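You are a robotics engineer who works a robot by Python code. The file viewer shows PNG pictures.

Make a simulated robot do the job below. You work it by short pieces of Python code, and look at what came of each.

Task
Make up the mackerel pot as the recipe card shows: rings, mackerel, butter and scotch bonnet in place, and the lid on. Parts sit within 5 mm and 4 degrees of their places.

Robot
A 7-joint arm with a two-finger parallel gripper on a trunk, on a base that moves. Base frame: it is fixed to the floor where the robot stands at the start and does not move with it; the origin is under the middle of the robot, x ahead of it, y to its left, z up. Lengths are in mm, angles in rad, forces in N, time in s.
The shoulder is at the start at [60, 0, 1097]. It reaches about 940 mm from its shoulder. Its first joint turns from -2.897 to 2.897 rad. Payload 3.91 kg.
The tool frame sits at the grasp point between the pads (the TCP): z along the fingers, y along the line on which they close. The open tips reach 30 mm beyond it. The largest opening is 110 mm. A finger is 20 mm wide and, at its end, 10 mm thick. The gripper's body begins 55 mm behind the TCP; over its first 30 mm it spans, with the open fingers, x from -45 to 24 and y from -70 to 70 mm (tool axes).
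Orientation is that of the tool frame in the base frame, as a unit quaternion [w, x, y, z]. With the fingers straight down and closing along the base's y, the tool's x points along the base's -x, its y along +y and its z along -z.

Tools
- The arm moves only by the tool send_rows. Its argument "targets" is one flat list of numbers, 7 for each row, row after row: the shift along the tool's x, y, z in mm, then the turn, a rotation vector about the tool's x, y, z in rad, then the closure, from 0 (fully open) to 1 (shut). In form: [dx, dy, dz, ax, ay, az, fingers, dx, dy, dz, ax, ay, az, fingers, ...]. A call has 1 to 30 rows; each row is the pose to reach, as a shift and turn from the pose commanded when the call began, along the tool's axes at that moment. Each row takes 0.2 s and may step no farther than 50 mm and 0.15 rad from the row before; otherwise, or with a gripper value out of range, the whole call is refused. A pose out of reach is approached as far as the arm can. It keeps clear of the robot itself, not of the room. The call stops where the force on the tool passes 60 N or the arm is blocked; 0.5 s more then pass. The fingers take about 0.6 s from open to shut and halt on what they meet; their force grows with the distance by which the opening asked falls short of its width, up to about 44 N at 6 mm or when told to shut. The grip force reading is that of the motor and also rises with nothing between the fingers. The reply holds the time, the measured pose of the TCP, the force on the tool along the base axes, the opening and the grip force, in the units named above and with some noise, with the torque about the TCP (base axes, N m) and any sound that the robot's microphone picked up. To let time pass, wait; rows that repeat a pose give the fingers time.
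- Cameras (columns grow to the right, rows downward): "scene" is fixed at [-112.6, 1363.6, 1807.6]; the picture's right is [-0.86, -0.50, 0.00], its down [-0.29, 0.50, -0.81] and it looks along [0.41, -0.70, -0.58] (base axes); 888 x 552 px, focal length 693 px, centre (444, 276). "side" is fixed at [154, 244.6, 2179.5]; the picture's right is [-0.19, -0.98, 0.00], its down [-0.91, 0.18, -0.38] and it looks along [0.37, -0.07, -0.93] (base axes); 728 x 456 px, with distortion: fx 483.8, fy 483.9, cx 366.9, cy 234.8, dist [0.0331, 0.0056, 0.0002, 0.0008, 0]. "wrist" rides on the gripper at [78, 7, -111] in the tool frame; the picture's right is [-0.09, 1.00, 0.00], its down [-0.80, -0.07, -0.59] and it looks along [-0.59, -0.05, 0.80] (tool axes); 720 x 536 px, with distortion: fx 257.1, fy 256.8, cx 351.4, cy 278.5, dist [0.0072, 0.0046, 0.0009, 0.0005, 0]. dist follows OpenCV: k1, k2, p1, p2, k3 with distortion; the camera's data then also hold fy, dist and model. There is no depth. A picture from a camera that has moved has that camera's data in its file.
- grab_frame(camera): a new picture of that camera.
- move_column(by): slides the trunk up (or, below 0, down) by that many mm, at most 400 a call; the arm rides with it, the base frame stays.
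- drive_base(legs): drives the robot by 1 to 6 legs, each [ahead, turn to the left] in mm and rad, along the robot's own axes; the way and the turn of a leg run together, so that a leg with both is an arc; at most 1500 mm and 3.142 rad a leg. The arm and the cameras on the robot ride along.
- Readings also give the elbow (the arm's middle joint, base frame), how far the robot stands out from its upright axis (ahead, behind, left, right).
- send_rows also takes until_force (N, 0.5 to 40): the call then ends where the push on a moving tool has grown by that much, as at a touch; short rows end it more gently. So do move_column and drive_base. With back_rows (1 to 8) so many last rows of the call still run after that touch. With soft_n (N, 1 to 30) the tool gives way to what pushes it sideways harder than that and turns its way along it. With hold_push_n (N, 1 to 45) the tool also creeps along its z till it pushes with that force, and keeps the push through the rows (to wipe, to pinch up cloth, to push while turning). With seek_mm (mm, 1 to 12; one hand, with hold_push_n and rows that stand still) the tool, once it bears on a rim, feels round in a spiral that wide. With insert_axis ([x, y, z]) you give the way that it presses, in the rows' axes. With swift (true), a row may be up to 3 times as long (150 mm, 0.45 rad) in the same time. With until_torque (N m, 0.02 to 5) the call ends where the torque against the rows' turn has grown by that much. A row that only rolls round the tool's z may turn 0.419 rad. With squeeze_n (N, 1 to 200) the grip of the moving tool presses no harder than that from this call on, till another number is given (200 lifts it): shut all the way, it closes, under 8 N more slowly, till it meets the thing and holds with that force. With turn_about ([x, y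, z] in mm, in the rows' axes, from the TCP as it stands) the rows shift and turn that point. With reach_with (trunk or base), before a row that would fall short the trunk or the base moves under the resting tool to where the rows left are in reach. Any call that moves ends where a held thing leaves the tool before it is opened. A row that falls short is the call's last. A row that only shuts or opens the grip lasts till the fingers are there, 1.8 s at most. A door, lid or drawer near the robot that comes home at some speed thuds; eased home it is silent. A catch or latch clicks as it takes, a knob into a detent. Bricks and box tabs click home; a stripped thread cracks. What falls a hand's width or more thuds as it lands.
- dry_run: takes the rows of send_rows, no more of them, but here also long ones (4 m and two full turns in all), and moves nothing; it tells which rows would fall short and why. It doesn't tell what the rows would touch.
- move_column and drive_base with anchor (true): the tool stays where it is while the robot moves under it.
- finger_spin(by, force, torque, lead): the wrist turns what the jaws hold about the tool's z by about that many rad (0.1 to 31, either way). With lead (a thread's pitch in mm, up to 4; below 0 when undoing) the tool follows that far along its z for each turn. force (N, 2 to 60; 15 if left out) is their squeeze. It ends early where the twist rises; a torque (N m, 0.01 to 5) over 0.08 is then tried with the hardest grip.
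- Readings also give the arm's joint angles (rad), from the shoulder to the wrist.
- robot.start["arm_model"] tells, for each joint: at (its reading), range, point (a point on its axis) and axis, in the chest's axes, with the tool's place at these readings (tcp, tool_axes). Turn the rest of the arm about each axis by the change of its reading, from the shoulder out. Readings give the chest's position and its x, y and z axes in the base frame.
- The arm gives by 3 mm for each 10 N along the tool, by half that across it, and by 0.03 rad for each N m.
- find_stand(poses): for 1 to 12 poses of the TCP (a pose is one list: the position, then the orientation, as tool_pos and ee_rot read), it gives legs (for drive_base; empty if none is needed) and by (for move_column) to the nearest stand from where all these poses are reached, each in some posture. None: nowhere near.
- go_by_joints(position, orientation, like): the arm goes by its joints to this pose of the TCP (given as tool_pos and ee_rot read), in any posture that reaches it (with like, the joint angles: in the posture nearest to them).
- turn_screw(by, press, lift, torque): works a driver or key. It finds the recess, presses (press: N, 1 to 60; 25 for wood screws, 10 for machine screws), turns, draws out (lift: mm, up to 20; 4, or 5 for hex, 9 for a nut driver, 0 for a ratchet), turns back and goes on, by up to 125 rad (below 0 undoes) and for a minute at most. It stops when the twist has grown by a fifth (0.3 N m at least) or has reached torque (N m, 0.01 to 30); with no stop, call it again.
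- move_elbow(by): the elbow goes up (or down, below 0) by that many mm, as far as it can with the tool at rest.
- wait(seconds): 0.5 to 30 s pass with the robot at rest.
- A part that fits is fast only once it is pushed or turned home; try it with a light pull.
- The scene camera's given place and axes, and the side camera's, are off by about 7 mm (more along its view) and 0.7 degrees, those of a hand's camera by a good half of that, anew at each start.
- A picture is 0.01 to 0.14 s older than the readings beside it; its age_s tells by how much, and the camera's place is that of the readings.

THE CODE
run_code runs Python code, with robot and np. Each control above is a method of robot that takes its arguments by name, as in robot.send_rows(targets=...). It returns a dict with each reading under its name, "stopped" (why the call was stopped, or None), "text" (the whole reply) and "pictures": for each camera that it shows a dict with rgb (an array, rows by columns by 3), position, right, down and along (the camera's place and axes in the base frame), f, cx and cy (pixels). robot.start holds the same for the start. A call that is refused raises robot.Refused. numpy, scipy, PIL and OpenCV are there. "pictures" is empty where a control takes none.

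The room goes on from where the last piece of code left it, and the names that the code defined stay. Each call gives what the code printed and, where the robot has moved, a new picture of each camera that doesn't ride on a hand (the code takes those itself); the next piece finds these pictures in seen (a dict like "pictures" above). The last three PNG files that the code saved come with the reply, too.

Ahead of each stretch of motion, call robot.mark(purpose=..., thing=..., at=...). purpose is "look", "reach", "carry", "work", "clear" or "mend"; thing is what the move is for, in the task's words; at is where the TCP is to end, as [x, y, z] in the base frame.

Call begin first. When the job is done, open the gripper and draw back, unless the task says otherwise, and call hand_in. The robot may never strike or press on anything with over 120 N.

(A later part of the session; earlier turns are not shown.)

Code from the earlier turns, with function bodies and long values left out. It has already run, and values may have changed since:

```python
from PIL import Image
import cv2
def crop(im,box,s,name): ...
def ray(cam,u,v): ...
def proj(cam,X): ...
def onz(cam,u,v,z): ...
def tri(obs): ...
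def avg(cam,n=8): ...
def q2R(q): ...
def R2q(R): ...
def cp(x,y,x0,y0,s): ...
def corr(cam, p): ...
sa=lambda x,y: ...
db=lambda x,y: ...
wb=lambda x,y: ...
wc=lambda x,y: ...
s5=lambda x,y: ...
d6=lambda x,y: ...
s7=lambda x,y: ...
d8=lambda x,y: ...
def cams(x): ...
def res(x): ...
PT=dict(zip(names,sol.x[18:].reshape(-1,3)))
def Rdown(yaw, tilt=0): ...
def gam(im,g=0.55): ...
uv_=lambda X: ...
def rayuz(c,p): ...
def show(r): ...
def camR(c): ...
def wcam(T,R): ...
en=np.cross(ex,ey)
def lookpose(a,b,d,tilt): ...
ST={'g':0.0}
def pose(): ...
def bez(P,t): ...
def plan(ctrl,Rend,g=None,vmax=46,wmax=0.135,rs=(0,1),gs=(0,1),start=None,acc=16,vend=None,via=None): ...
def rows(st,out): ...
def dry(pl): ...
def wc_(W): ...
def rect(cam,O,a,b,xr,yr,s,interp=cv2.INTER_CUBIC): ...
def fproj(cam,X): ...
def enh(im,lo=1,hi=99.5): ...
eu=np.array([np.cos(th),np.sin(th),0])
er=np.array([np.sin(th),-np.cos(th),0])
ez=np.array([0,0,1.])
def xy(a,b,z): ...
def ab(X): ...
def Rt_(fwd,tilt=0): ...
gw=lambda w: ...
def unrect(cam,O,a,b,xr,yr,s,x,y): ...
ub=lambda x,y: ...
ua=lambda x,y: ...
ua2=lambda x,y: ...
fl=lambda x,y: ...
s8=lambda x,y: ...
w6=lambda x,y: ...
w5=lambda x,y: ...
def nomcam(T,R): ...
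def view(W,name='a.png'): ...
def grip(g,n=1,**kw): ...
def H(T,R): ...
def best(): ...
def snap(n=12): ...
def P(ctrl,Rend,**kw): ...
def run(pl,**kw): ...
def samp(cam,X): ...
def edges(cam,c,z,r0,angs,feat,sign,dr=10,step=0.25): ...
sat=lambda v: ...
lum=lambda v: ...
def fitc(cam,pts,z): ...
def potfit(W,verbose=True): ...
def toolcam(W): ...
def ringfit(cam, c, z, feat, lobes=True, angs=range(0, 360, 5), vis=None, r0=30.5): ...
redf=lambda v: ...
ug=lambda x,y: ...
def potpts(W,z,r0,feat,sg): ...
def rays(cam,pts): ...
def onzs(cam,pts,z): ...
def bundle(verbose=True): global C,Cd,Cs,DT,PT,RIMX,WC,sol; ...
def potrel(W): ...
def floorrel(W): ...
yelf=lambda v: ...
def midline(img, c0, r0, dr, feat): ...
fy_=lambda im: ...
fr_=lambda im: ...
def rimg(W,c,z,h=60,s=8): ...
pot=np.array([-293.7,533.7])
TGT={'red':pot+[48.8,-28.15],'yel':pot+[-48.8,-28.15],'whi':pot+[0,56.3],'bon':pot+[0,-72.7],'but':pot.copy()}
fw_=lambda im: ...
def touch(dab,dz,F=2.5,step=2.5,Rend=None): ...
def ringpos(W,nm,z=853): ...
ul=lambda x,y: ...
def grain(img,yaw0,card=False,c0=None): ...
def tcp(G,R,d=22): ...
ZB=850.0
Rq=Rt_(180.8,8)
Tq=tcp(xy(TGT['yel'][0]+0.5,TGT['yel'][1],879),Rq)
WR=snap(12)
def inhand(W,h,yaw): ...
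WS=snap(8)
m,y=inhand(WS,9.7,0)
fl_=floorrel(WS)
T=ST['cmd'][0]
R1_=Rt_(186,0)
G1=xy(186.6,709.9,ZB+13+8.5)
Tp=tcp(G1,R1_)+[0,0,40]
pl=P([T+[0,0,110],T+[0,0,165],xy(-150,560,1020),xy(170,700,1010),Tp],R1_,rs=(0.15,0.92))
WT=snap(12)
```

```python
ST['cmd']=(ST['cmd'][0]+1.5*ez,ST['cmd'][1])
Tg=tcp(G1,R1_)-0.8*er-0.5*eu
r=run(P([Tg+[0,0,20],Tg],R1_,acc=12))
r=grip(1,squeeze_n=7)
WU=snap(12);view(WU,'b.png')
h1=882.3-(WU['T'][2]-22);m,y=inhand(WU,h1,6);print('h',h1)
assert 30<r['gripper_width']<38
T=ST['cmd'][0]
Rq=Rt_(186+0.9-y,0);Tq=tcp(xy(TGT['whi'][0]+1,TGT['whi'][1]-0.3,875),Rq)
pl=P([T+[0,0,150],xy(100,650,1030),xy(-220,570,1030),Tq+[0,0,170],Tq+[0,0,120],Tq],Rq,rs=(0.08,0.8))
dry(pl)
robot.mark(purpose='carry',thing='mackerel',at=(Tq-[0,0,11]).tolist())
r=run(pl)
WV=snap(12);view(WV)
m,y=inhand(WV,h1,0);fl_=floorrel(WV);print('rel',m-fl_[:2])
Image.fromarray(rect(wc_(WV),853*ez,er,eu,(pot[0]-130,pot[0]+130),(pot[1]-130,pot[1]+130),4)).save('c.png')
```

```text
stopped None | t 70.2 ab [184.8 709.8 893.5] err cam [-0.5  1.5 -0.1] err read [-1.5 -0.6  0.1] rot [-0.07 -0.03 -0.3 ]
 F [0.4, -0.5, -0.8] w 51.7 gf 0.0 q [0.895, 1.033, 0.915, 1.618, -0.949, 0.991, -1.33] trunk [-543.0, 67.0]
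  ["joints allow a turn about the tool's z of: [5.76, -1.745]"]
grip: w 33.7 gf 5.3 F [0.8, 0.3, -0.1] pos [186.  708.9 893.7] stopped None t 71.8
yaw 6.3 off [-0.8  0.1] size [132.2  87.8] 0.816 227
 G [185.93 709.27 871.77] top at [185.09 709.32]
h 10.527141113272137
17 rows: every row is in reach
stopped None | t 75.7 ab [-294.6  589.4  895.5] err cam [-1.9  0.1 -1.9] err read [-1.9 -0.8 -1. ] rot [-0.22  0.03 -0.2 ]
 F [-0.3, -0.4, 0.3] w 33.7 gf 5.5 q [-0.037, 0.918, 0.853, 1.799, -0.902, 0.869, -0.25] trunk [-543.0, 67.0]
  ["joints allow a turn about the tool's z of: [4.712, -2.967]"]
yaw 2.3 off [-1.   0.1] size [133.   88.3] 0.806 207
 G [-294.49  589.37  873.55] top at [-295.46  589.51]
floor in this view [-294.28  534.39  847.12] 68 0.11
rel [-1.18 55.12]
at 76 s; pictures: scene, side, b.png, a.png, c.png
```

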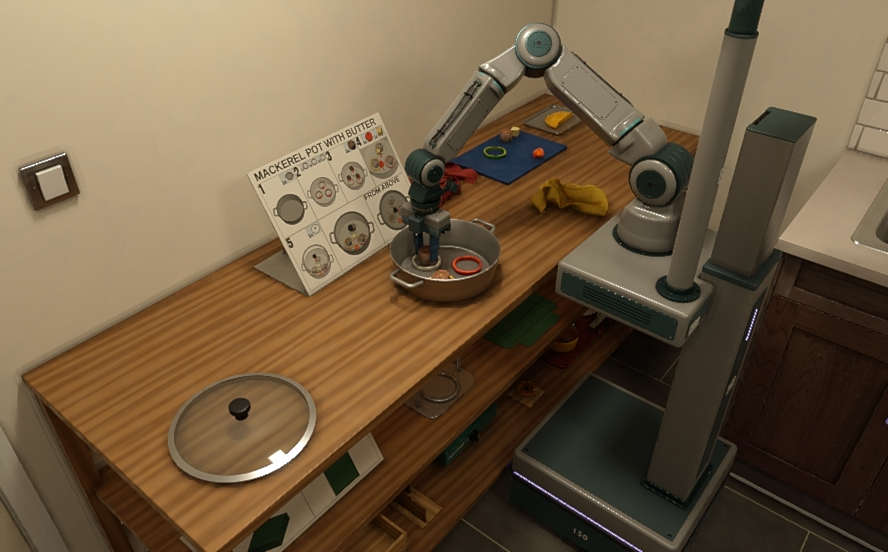

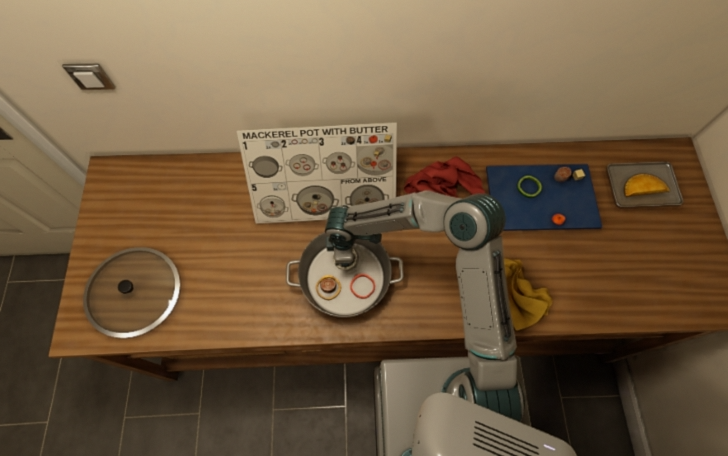

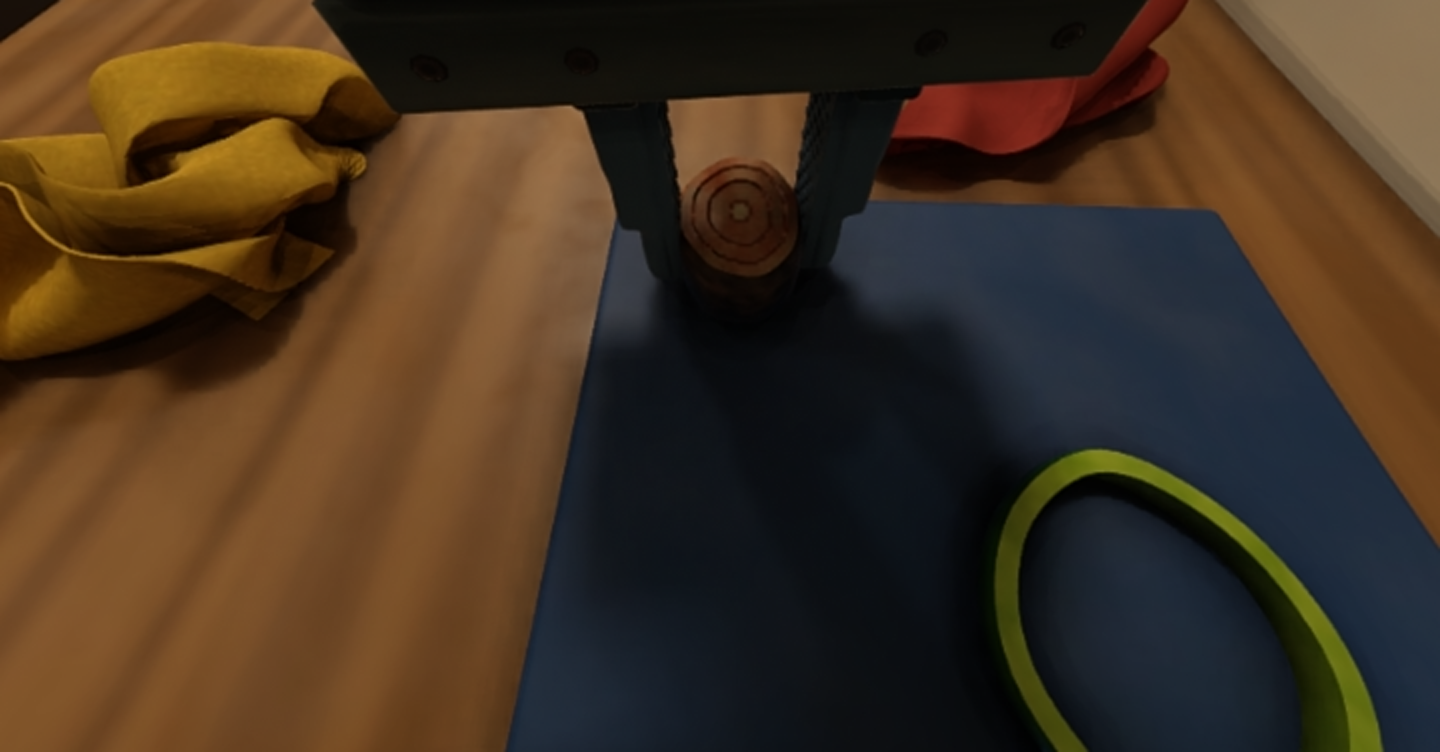

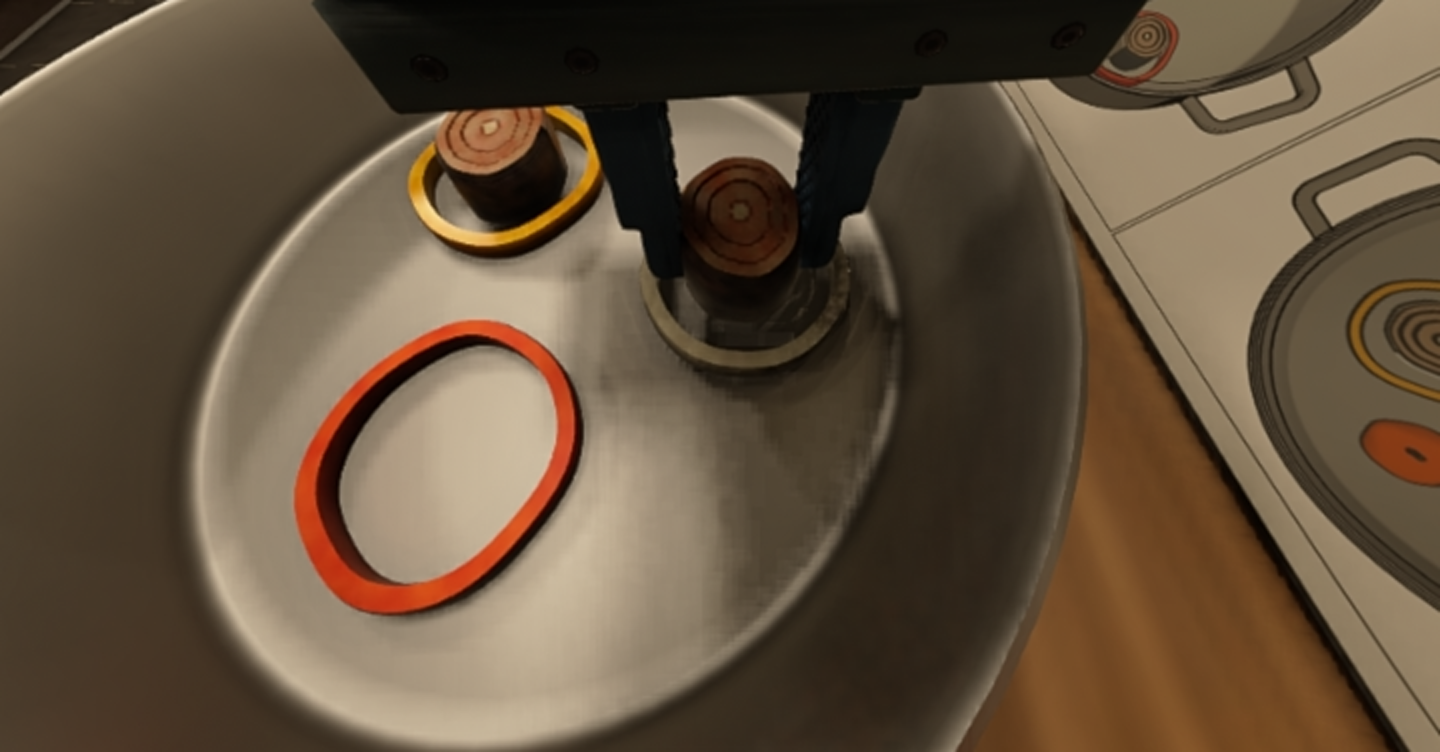

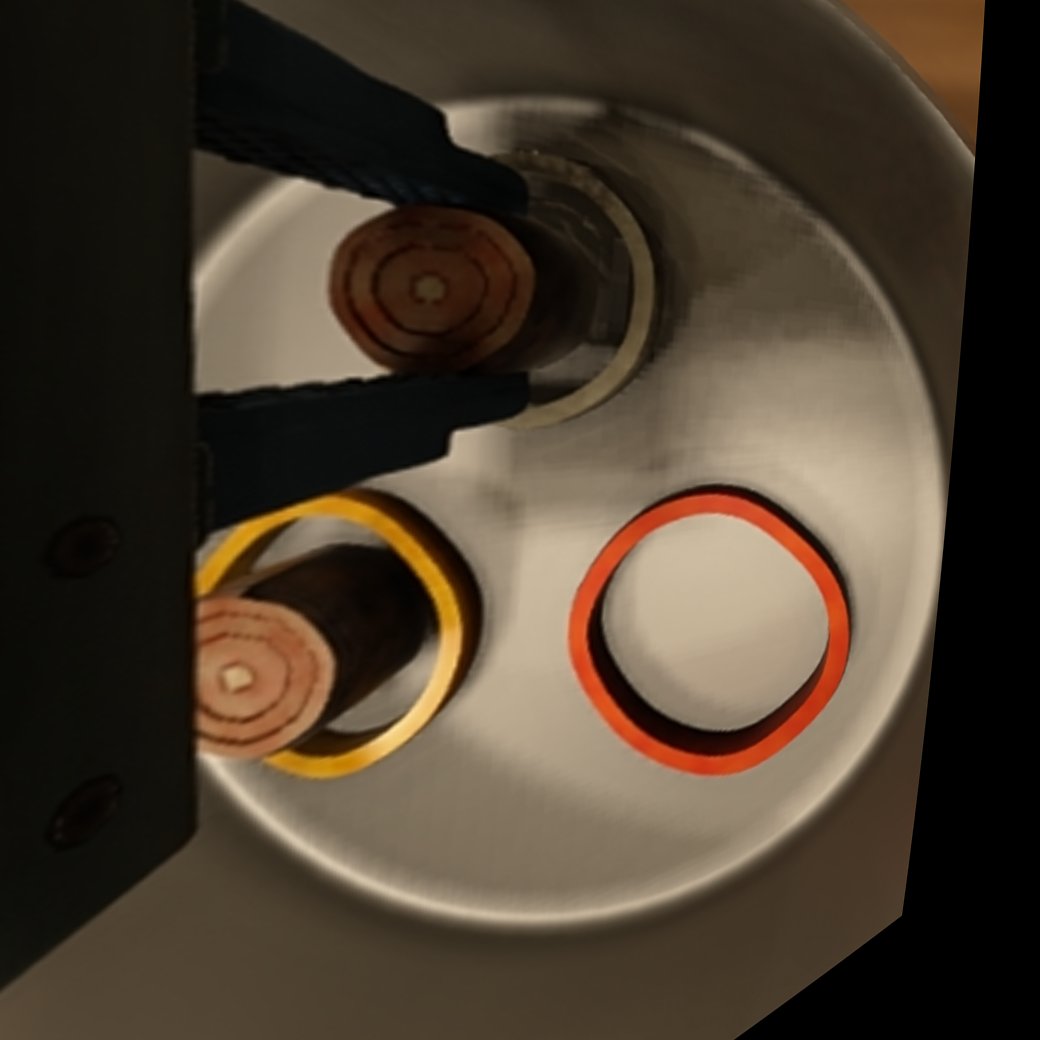

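```python
r=touch((1.0,0.5),16,F=2.0,Rend=Rt_(186+0.9-6.3-0.4,0))
WW=snap(8);m,y=inhand(WW,h1,0);fl_=floorrel(WW);print('rel',m-fl_[:2])
assert r['stopped'] and np.linalg.norm(m-fl_[:2]-[0,56.3])<2.5
T=ST['cmd'][0]
R2_=Rt_(203.3,-15);G2=xy(382.3,835,ZB+13+8+2.2)
Tp=tcp(G2,R2_)+[0,0,42]
pl=P([T+[0,0,110],T+[0,0,165],xy(-100,600,1020),xy(350,800,1010),Tp],R2_,rs=(0.15,0.92))
pl=(pl[0],[(a,b,gw(52)) for a,b,c in pl[1]])
tx=robot.dry_run(targets=rows(pl[0],pl[1]+[(tcp(G2,R2_),R2_,0.5)]))['text'];print(tx)
assert tx.startswith('every')
robot.mark(purpose='clear',thing='mackerel',at=(T+[0,0,100]).tolist())
r=grip(gw(52))
robot.mark(purpose='reach',thing='mackerel',at=tcp(G2,R2_).tolist())
r=run(pl)
WX=snap(16);view(WX)
y,off,sz=grain(enh(rimg(WX,(382.3,835),882.5,30,8)),23);print(ab(WX['T']+22*WX['R'][:,2]))
Image.fromarray(gam(rect(wc_(WX),873*ez,er,eu,(340,490),(780,890),8),0.75)).save('b.png')
```

```text
stopped stopped in row 6: the force on the tool changed by as much as was asked; the commanded pose now lies on the row's line, as far along as the tool got | t 77.4 ab [-293.8  590.8  884.8] err cam [-3.   0.4  4.3] err read [-1.2  0.8  3.4] rot [-0.07  0.1   0.24]
 F [-0.6, 0.5, -0.3] w 33.7 gf 5.3 q [-0.045, 0.934, 0.836, 1.798, -0.915, 0.853, -0.244] trunk [-543.0, 67.0]
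  ["joints allow a turn about the tool's z of: [4.712, -2.967]", "stopped in row 6: the force on the tool changed by as much as was asked; the commanded pose now lies on the row's line, as far along as the tool got"]
yaw 1.0 off [-1.4  0.2] size [133.2  88.6] 0.815 220
 G [-293.75  590.77  862.84] top at [-295.13  591.  ]
floor in this view [-294.83  534.1   846.95] 62 0.11
rel [-0.3  56.91]
every row is in reach
grip: w 51.5 gf 0.1 F [0.4, -0.4, -0.1] pos [-292.   590.9  886.4] stopped None t 78.0
stopped None | t 82.5 ab [376.  833.4 938.7] err cam [-1.4  0.6  3. ] err read [-0.8  0.7  1.4] rot [ 0.05 -0.01  0.13]
 F [-0.4, -0.2, -0.6] w 51.5 gf 0.2 q [0.716, 1.281, 0.843, 0.719, -1.047, 1.223, -2.107] trunk [-543.0, 67.0]
  ["joints allow a turn about the tool's z of: [5.236, -0.873]"]
yaw 24.2 off [-0.4 -0.8] size [130.2  87. ] 0.845 240
[381.18 835.66 917.4 ]
at 82 s; pictures: scene, side, a.png, b.png
```

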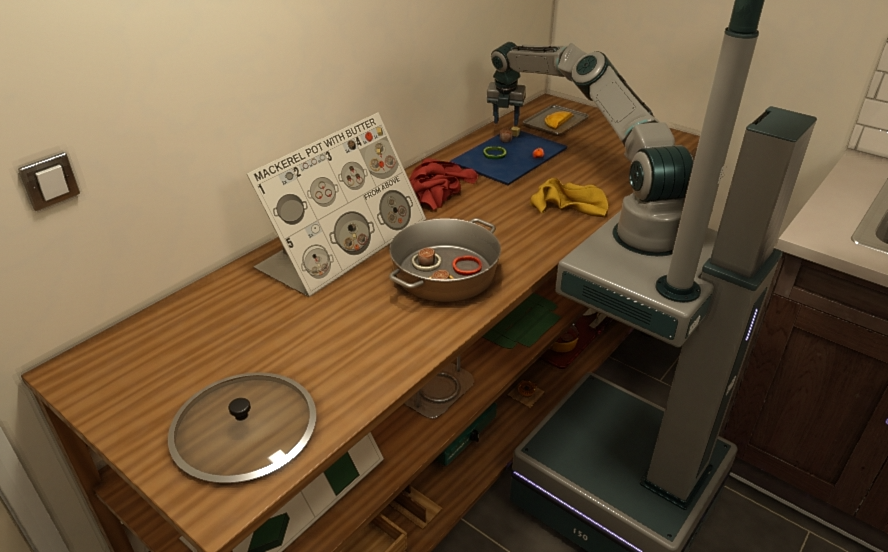

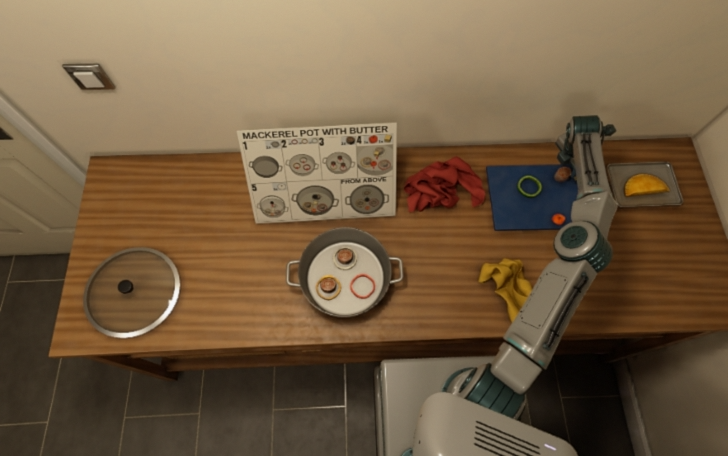

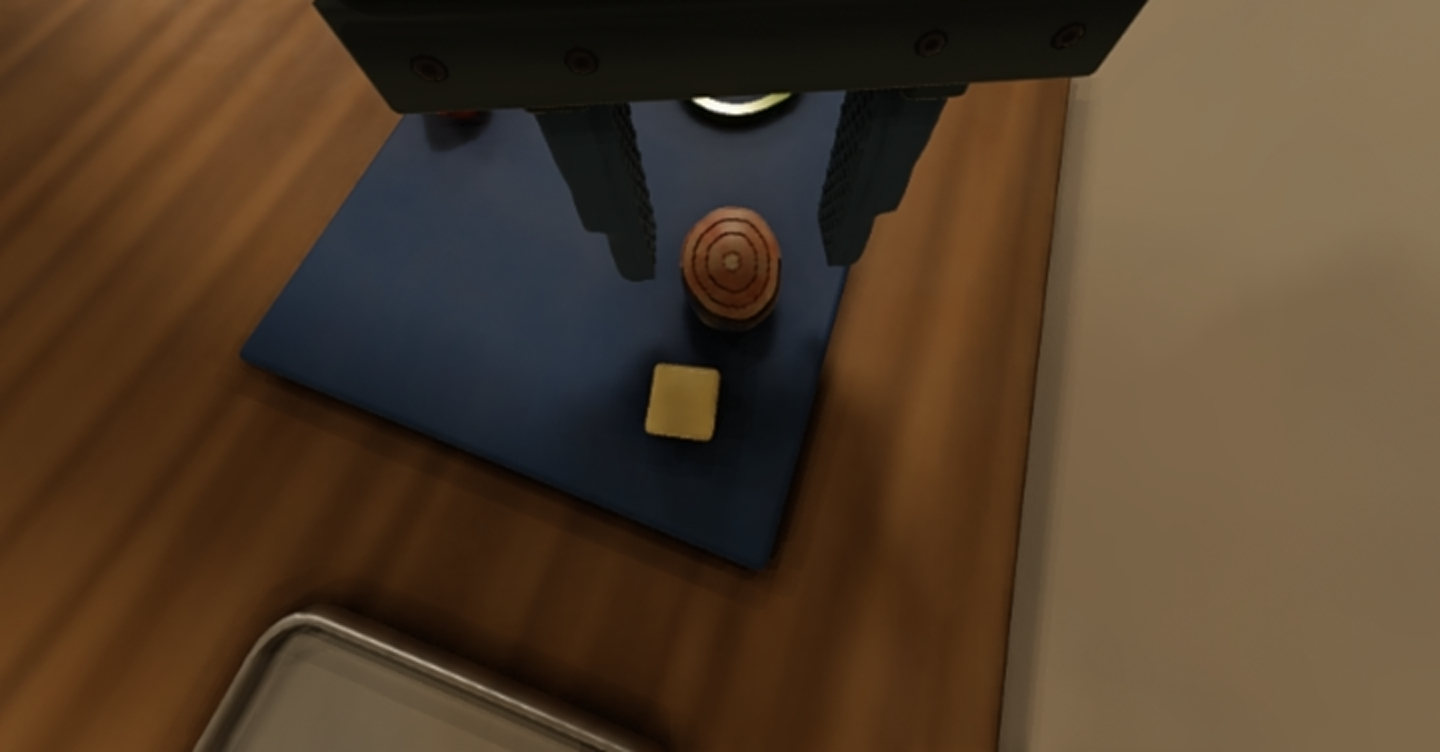

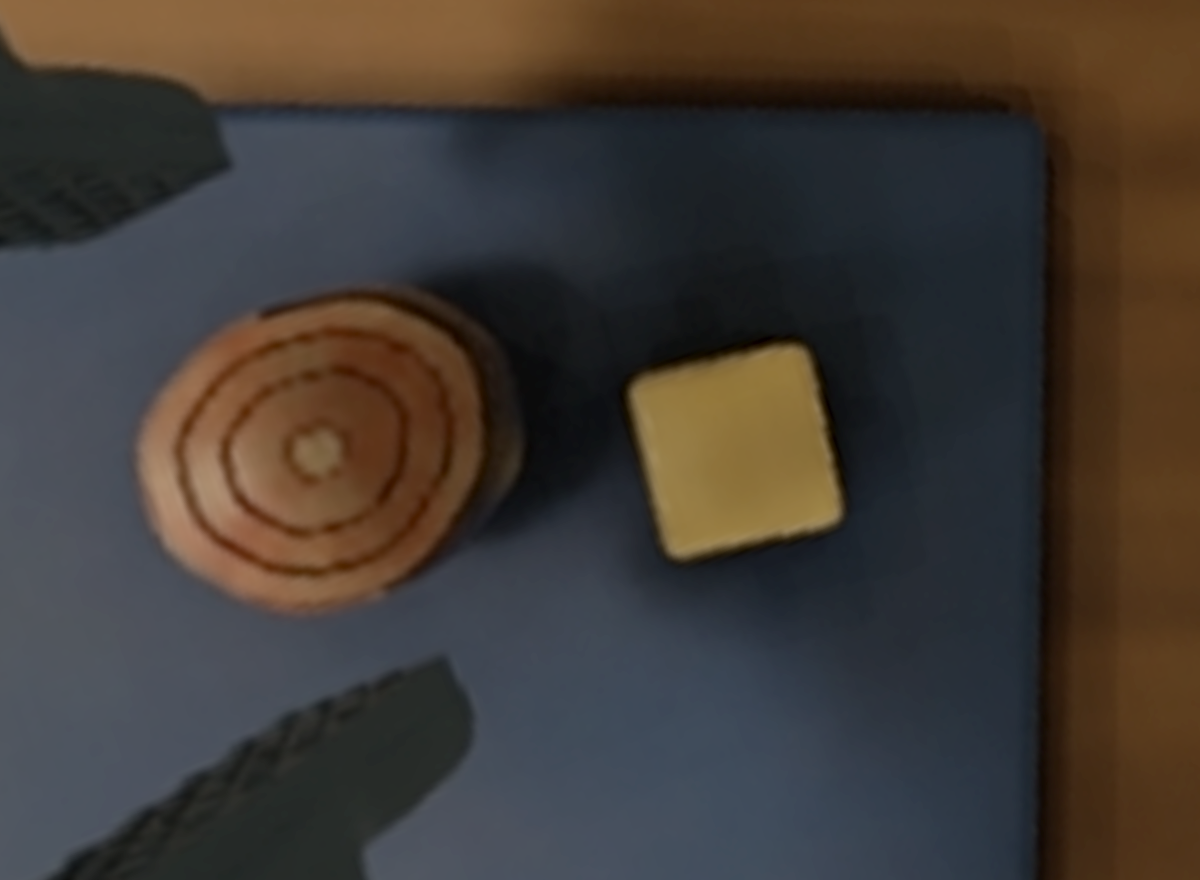

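```python
ST['cmd']=(ST['cmd'][0]+1.5*ez-1.2*er,ST['cmd'][1])
R2_=Rt_(204,-15);Tg=tcp(xy(381.9,834.0,G2[2]),R2_)
r=run(P([Tg+[0,0,20],Tg],R2_,acc=12))
r=grip(1,squeeze_n=7)
WY=snap(12);view(WY,'b.png')
h2=882.5-(WY['T']+22*WY['R'][:,2])[2];m,y=inhand(WY,h2,24);print('h',h2)
assert 30<r['gripper_width']<38
T=ST['cmd'][0]
Rq=Rt_(204+0.9-y,-15);Tq=tcp(xy(TGT['red'][0]+0.5,TGT['red'][1]-0.3,876),Rq)
pl=P([T+[0,0,160]-10*eu,xy(250,720,1030),xy(-150,530,1030),Tq+[0,0,170],Tq+[0,0,120],Tq],Rq,rs=(0.08,0.8))
dry(pl);print([ab(o[0]).round().tolist() for o in pl[1]])
robot.mark(purpose='carry',thing='mackerel',at=(Tq-[0,0,11]).tolist())
r=run(pl)
WZ=snap(12);view(WZ)
m,y=inhand(WZ,h2,0);fl_=floorrel(WZ);pr=potrel(WZ);print('rel',m-fl_[:2],m-pr[:2])
```

```text
stopped None | t 83.4 ab [376.8 831.8 894.8] err cam [-0.4  0.5  0.6] err read [ 0.7 -0.3  0.1] rot [ 0.08 -0.05 -0.16]
 F [0.5, 0.3, -0.9] w 51.5 gf 0.0 q [0.73, 1.34, 0.853, 0.745, -1.101, 1.166, -2.08] trunk [-543.0, 67.0]
  ["joints allow a turn about the tool's z of: [5.411, -0.873]"]
grip: w 33.5 gf 4.8 F [0.7, -0.5, -0.5] pos [376.5 831.8 895.1] stopped None t 85.0
yaw 24.9 off [-0.  0.] size [130.   86.6] 0.826 231
 G [382.3  834.09 873.44] top at [382.28 834.11]
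h 9.05617952336263
21 rows: every row is in reach
[[376.0, 830.0, 913.0], [369.0, 823.0, 943.0], [346.0, 805.0, 977.0], [311.0, 782.0, 998.0], [274.0, 759.0, 1010.0], [236.0, 737.0, 1018.0], [195.0, 714.0, 1023.0], [156.0, 693.0, 1027.0], [116.0, 672.0, 1030.0], [75.0, 651.0, 1033.0], [34.0, 631.0, 1034.0], [-7.0, 611.0, 1035.0], [-48.0, 591.0, 1036.0], [-89.0, 572.0, 1035.0], [-130.0, 554.0, 1033.0], [-172.0, 535.0, 1028.0], [-212.0, 519.0, 1016.0], [-242.0, 508.0, 985.0], [-249.0, 505.0, 942.0], [-250.0, 505.0, 911.0], [-250.0, 505.0, 897.0]]
stopped None | t 89.6 ab [-248.3  505.2  896.2] err cam [ 1.6  0.4 -0.9] err read [ 2.1 -0.5 -1.2] rot [-0.16 -0.   -0.13]
 F [0.5, -0.5, -0.5] w 33.5 gf 4.6 q [-0.11, 0.827, 0.843, 2.019, -0.949, 1.009, -0.012] trunk [-543.0, 67.0]
  ["joints allow a turn about the tool's z of: [4.712, -3.142]"]
yaw 0.6 off [-0.2  0.2] size [129.7  86.4] 0.831 223
 G [-242.51  505.23  874.99] top at [-242.66  505.38]
floor in this view [-293.93  533.94  847.3 ] 62 0.21
pot in this view [-294.19  533.36  912.49] 43 0.13
rel [ 51.27 -28.55] [ 51.53 -27.98]
at 90 s; pictures: scene, side, b.png, a.png
```

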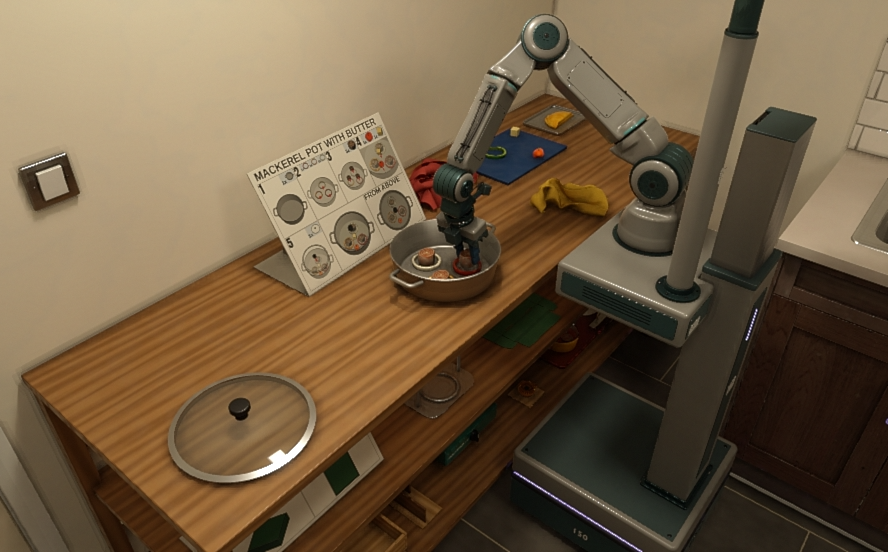

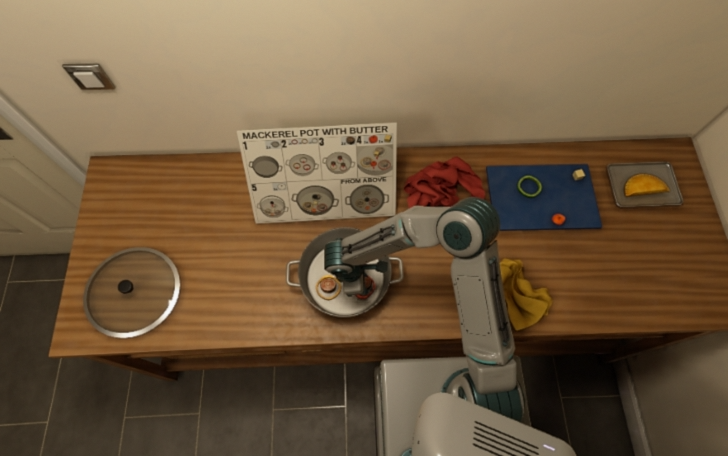

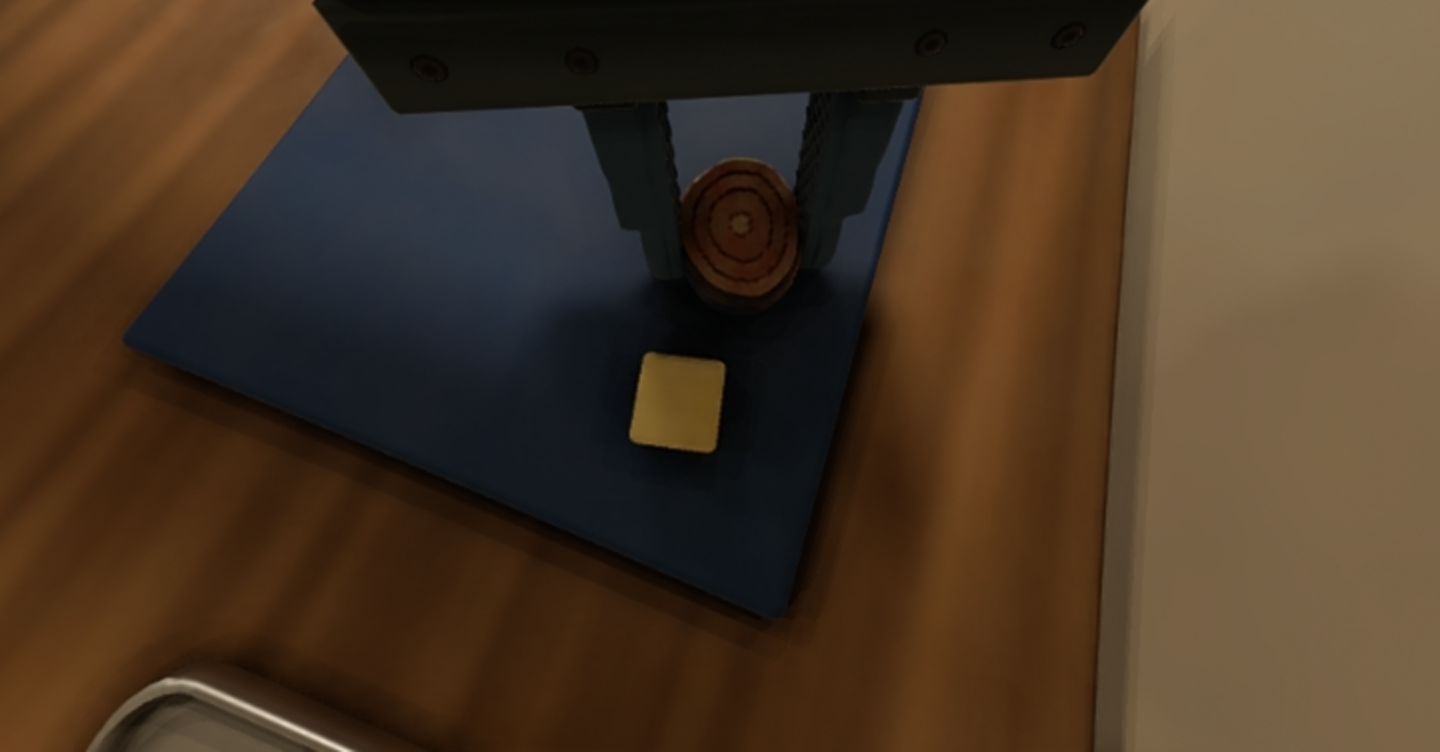

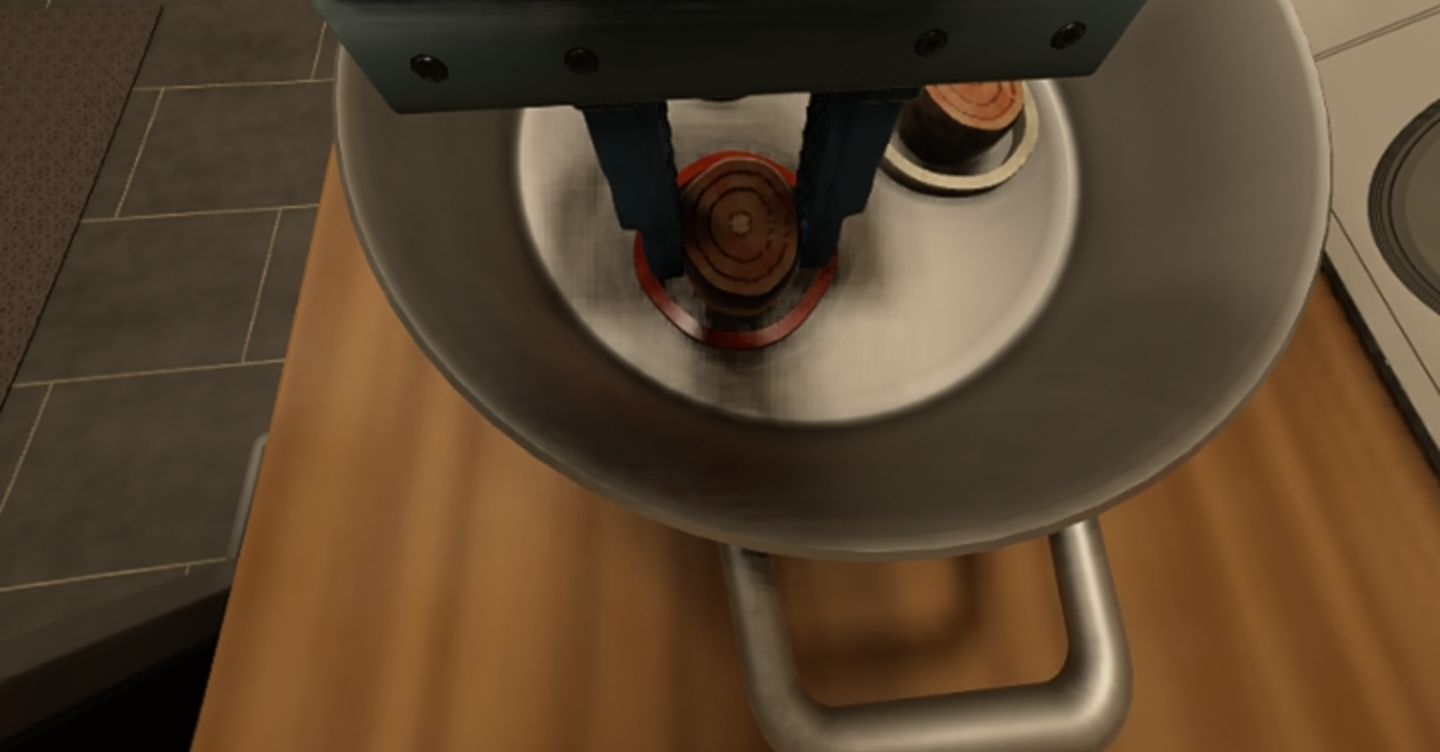

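```python
r=touch((-1.7,0.1),16,F=2.0)
W2=snap(8);m,y=inhand(W2,h2,0);fl_=floorrel(W2);print('rel',m-fl_[:2])
assert r['stopped'] and np.linalg.norm(m-fl_[:2]-[48.8,-28.15])<2.5
T=ST['cmd'][0]
d_=lambda a:np.cos(np.radians(a))*er+np.sin(np.radians(a))*eu
RB=Rt_(194,-25);GB=xy(432.3,834.3,869.8)+2*d_(194)
Tp=tcp(GB,RB)+[0,0,32]
pl=P([T+[0,0,110],T+[0,0,165],xy(-50,560,1020),xy(380,800,1000),Tp],RB,rs=(0.15,0.92))
pl=(pl[0],[(a,b,gw(52)+(gw(42)-gw(52))*np.clip((i-4)/4,0,1)) for i,(a,b,c) in enumerate(pl[1])])
tx=robot.dry_run(targets=rows(pl[0],pl[1]+[(tcp(GB,RB),RB,0.5)]))['text'];print(tx)
assert tx.startswith('every')
robot.mark(purpose='clear',thing='mackerel',at=(T+[0,0,100]).tolist())
r=grip(gw(52))
robot.mark(purpose='reach',thing='butter',at=tcp(GB,RB).tolist())
r=run(pl)
W3=snap(16);view(W3)
print(ab(W3['T']+22*W3['R'][:,2]))
def square(img):
    F=img.astype(float);m=((F[...,0]+F[...,1])/2-F[...,2]);m=cv2.GaussianBlur(m,(0,0),1.5);h=img.shape[0]//2
    b=(m>0.6*np.median(m[h-30:h+30,h-30:h+30])).astype(np.uint8);n,lab=cv2.connectedComponents(b)
    cs,_=cv2.findContours((lab==lab[h,h]).astype(np.uint8),cv2.RETR_EXTERNAL,cv2.CHAIN_APPROX_NONE);(cx,cy),(w,hh),a=cv2.minAreaRect(cs[0])
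    o=np.array([cx-h,h-cy])/8;y=(-a+45)%90-45;print('square off',o,'size',round(w/8,1),round(hh/8,1),'yaw',round(y,1));return o,y
for W in (WX,WY,W3): square(rimg(W,(432.3,834.3),873.5,25,8))
Image.fromarray(gam(rimg(W3,(432.3,834.3),873.5,50,8),0.75)).save('b.png')
```

```text
stopped stopped in row 6: the force on the tool changed by as much as was asked; the commanded pose now lies on the row's line, as far along as the tool got | t 91.3 ab [-250.3  505.5  888.2] err cam [0.4 0.6 6.8] err read [ 2.6 -0.2  7. ] rot [-0.11 -0.1  -0.11]
 F [-0.9, 0.0, 0.5] w 33.5 gf 4.8 q [-0.127, 0.846, 0.827, 2.011, -0.965, 0.998, 0.002] trunk [-543.0, 67.0]
  ["joints allow a turn about the tool's z of: [4.712, -3.142]", "stopped in row 6: the force on the tool changed by as much as was asked; the commanded pose now lies on the row's line, as far along as the tool got"]
yaw 0.5 off [-0.1  0.1] size [129.9  86.7] 0.829 222
 G [-244.56  505.57  866.91] top at [-244.64  505.67]
floor in this view [-293.36  533.75  848.47] 61 0.16
rel [ 48.72 -28.08]
every row is in reach
grip: w 51.8 gf 0.2 F [-1.0, -0.1, -0.1] pos [-251.6  506.   887.8] stopped None t 91.8
stopped None | t 96.6 ab [422.9 831.8 918.5] err cam [ 1.7  0.2 -3.8] err read [ 1.5  0.3 -2.5] rot [ 0.01  0.02 -0.17]
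 F [0.2, -0.3, 0.9] w 41.0 gf 0.2 q [0.691, 1.312, 0.733, 0.688, -1.157, 1.134, -1.902] trunk [-543.0, 67.0]
  ["joints allow a turn about the tool's z of: [5.061, -1.047]"]
[431.93 834.02 898.61]
square off [-0.25 -0.6 ] size 22.9 22.6 yaw 13.0
square off [-0.05 -0.28] size 22.7 22.4 yaw 12.4
square off [ 1.8  -0.53] size 22.3 23.3 yaw 13.3
at 97 s; pictures: scene, side, a.png, b.png
```

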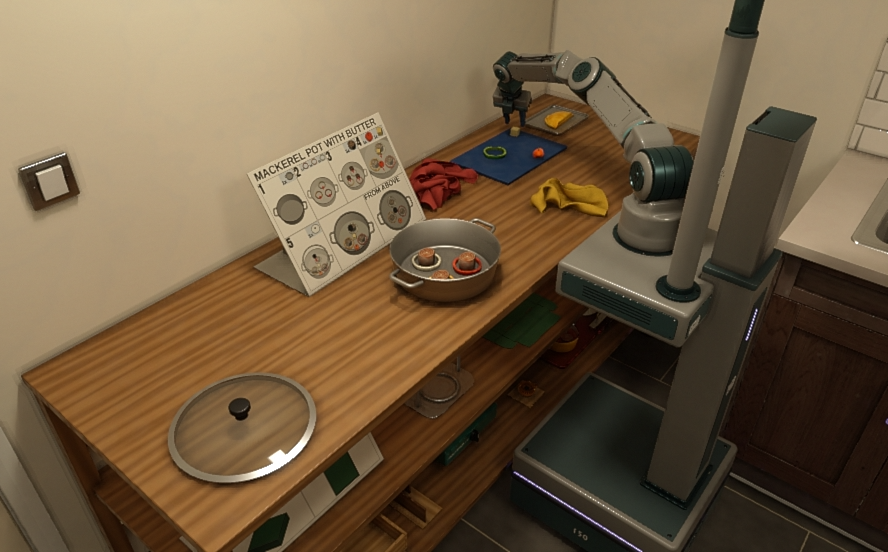

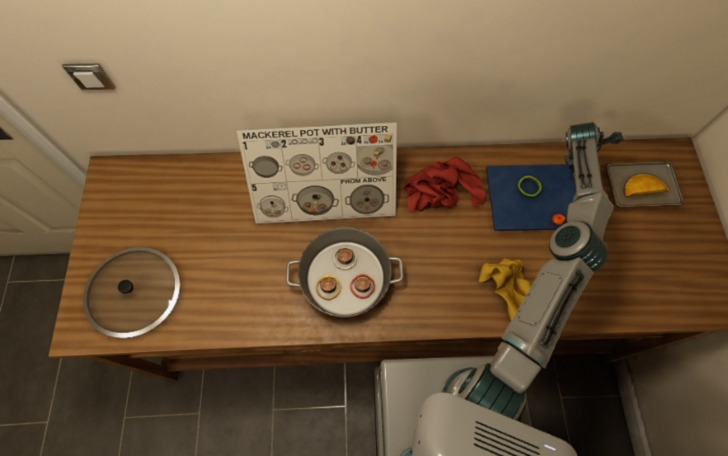

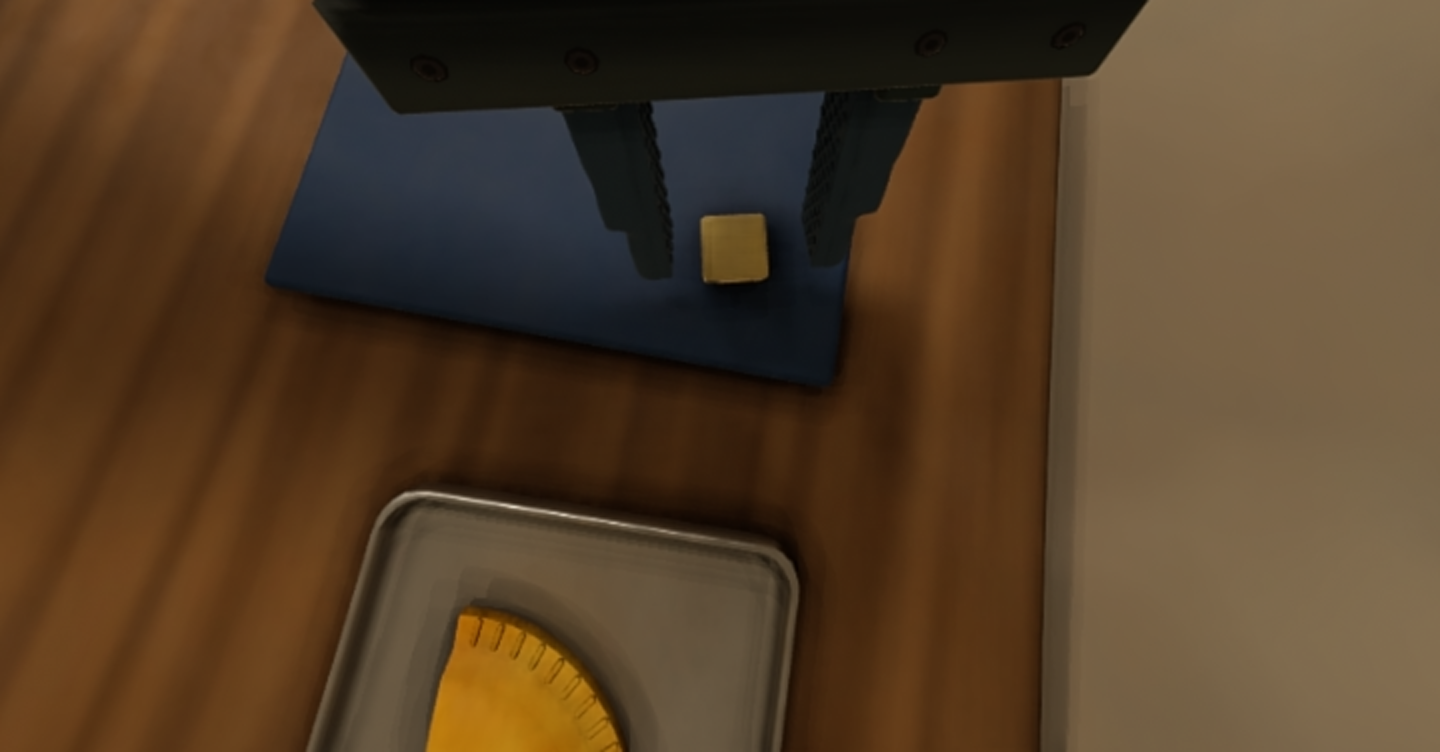

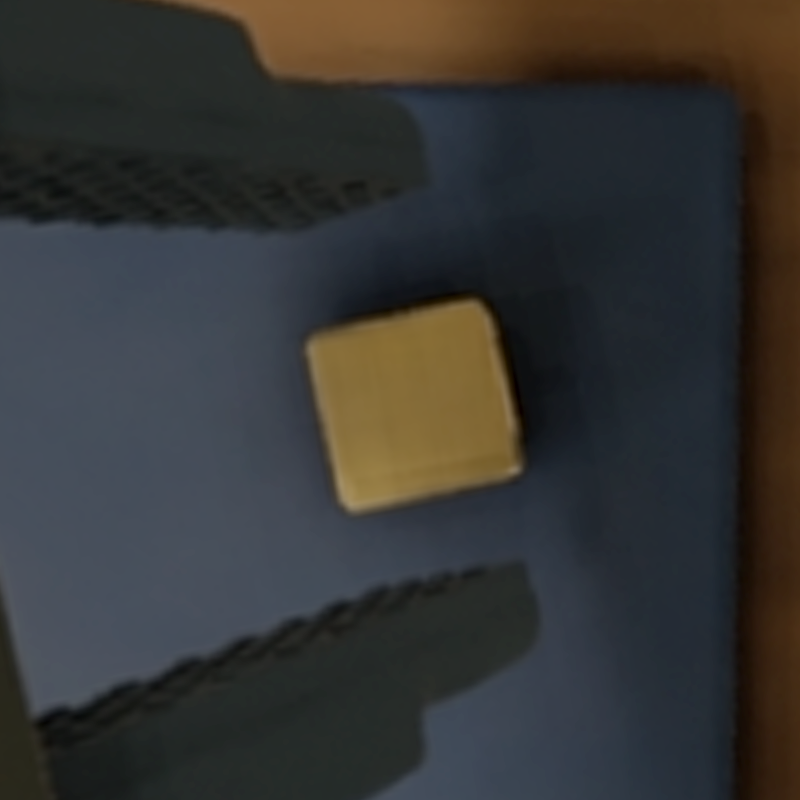

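```python
ST['cmd']=(ST['cmd'][0]-2.7*ez+1.3*er,ST['cmd'][1])
RB=Rt_(193.2,-25);Tg=tcp(xy(431.5,833.2,869.6),RB)
r=run(P([Tg+[0,0,15],Tg],RB,acc=12))
r=grip(1,squeeze_n=5)
W4=snap(12);view(W4,'b.png')
G=ab(W4['T']+22*W4['R'][:,2]);hb=873.5-G[2];print(G,hb);ob,yb=square(rimg(W4,G,873.5,25,8))
T=ST['cmd'][0]
Rq=Rt_(193.2-90-yb,-25);Tq=tcp(xy(pot[0],pot[1]+1.8,876),Rq)
pl=P([T+[0,0,160]-15*eu,xy(280,700,1040),xy(-200,530,1040),Tq+[0,0,170],Tq+[0,0,120],Tq],Rq,rs=(0.08,0.8))
dry(pl);print([ab(o[0]).round().tolist() for o in pl[1]])
# clearance of hand and wrist from the card along the way
pts=[(x,y,z) for x,y,z in [(-45,70,-55),(-45,-70,-55),(-60,75,-130),(-60,-75,-130),(-60,0,-205),(-60,60,-240),(-60,-60,-240),(0,0,-270),(95,7,-111)]]
print('card clearance',min((X+R@np.array(p)-PT['cBR'])@en for X,R,g in pl[1] for p in pts if (X+R@np.array(p))@er<-120))
```

```text
stopped None | t 97.6 ab [422.2 830.7 892.1] err cam [-1.   0.1  1.4] err read [ 0.5 -0.8  3.7] rot [ 0.06 -0.08  0.02]
 F [0.3, -0.1, 0.4] w 41.0 gf 0.1 q [0.689, 1.344, 0.71, 0.698, -1.164, 1.098, -1.869] trunk [-543.0, 67.0]
  ["joints allow a turn about the tool's z of: [5.061, -1.047]"]
grip: w 22.7 gf 5.6 F [-1.0, 0.1, 0.1] pos [421.3 831.5 891.2] stopped None t 99.8
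[431.13 833.16 872.42] 1.0849486076178891
square off [3.02 0.95] size 22.1 23.3 yaw 11.9
23 rows: every row is in reach
[[422.0, 829.0, 908.0], [414.0, 820.0, 939.0], [390.0, 802.0, 971.0], [355.0, 781.0, 993.0], [317.0, 760.0, 1007.0], [278.0, 740.0, 1016.0], [237.0, 720.0, 1023.0], [197.0, 702.0, 1028.0], [160.0, 686.0, 1031.0], [122.0, 670.0, 1034.0], [84.0, 655.0, 1037.0], [45.0, 641.0, 1038.0], [4.0, 626.0, 1039.0], [-38.0, 611.0, 1040.0], [-82.0, 597.0, 1040.0], [-126.0, 583.0, 1039.0], [-169.0, 571.0, 1036.0], [-213.0, 559.0, 1030.0], [-255.0, 550.0, 1016.0], [-286.0, 545.0, 983.0], [-293.0, 545.0, 940.0], [-294.0, 545.0, 910.0], [-294.0, 545.0, 896.0]]
card clearance 128.70306413212035
at 100 s; pictures: scene, side, b.png
```

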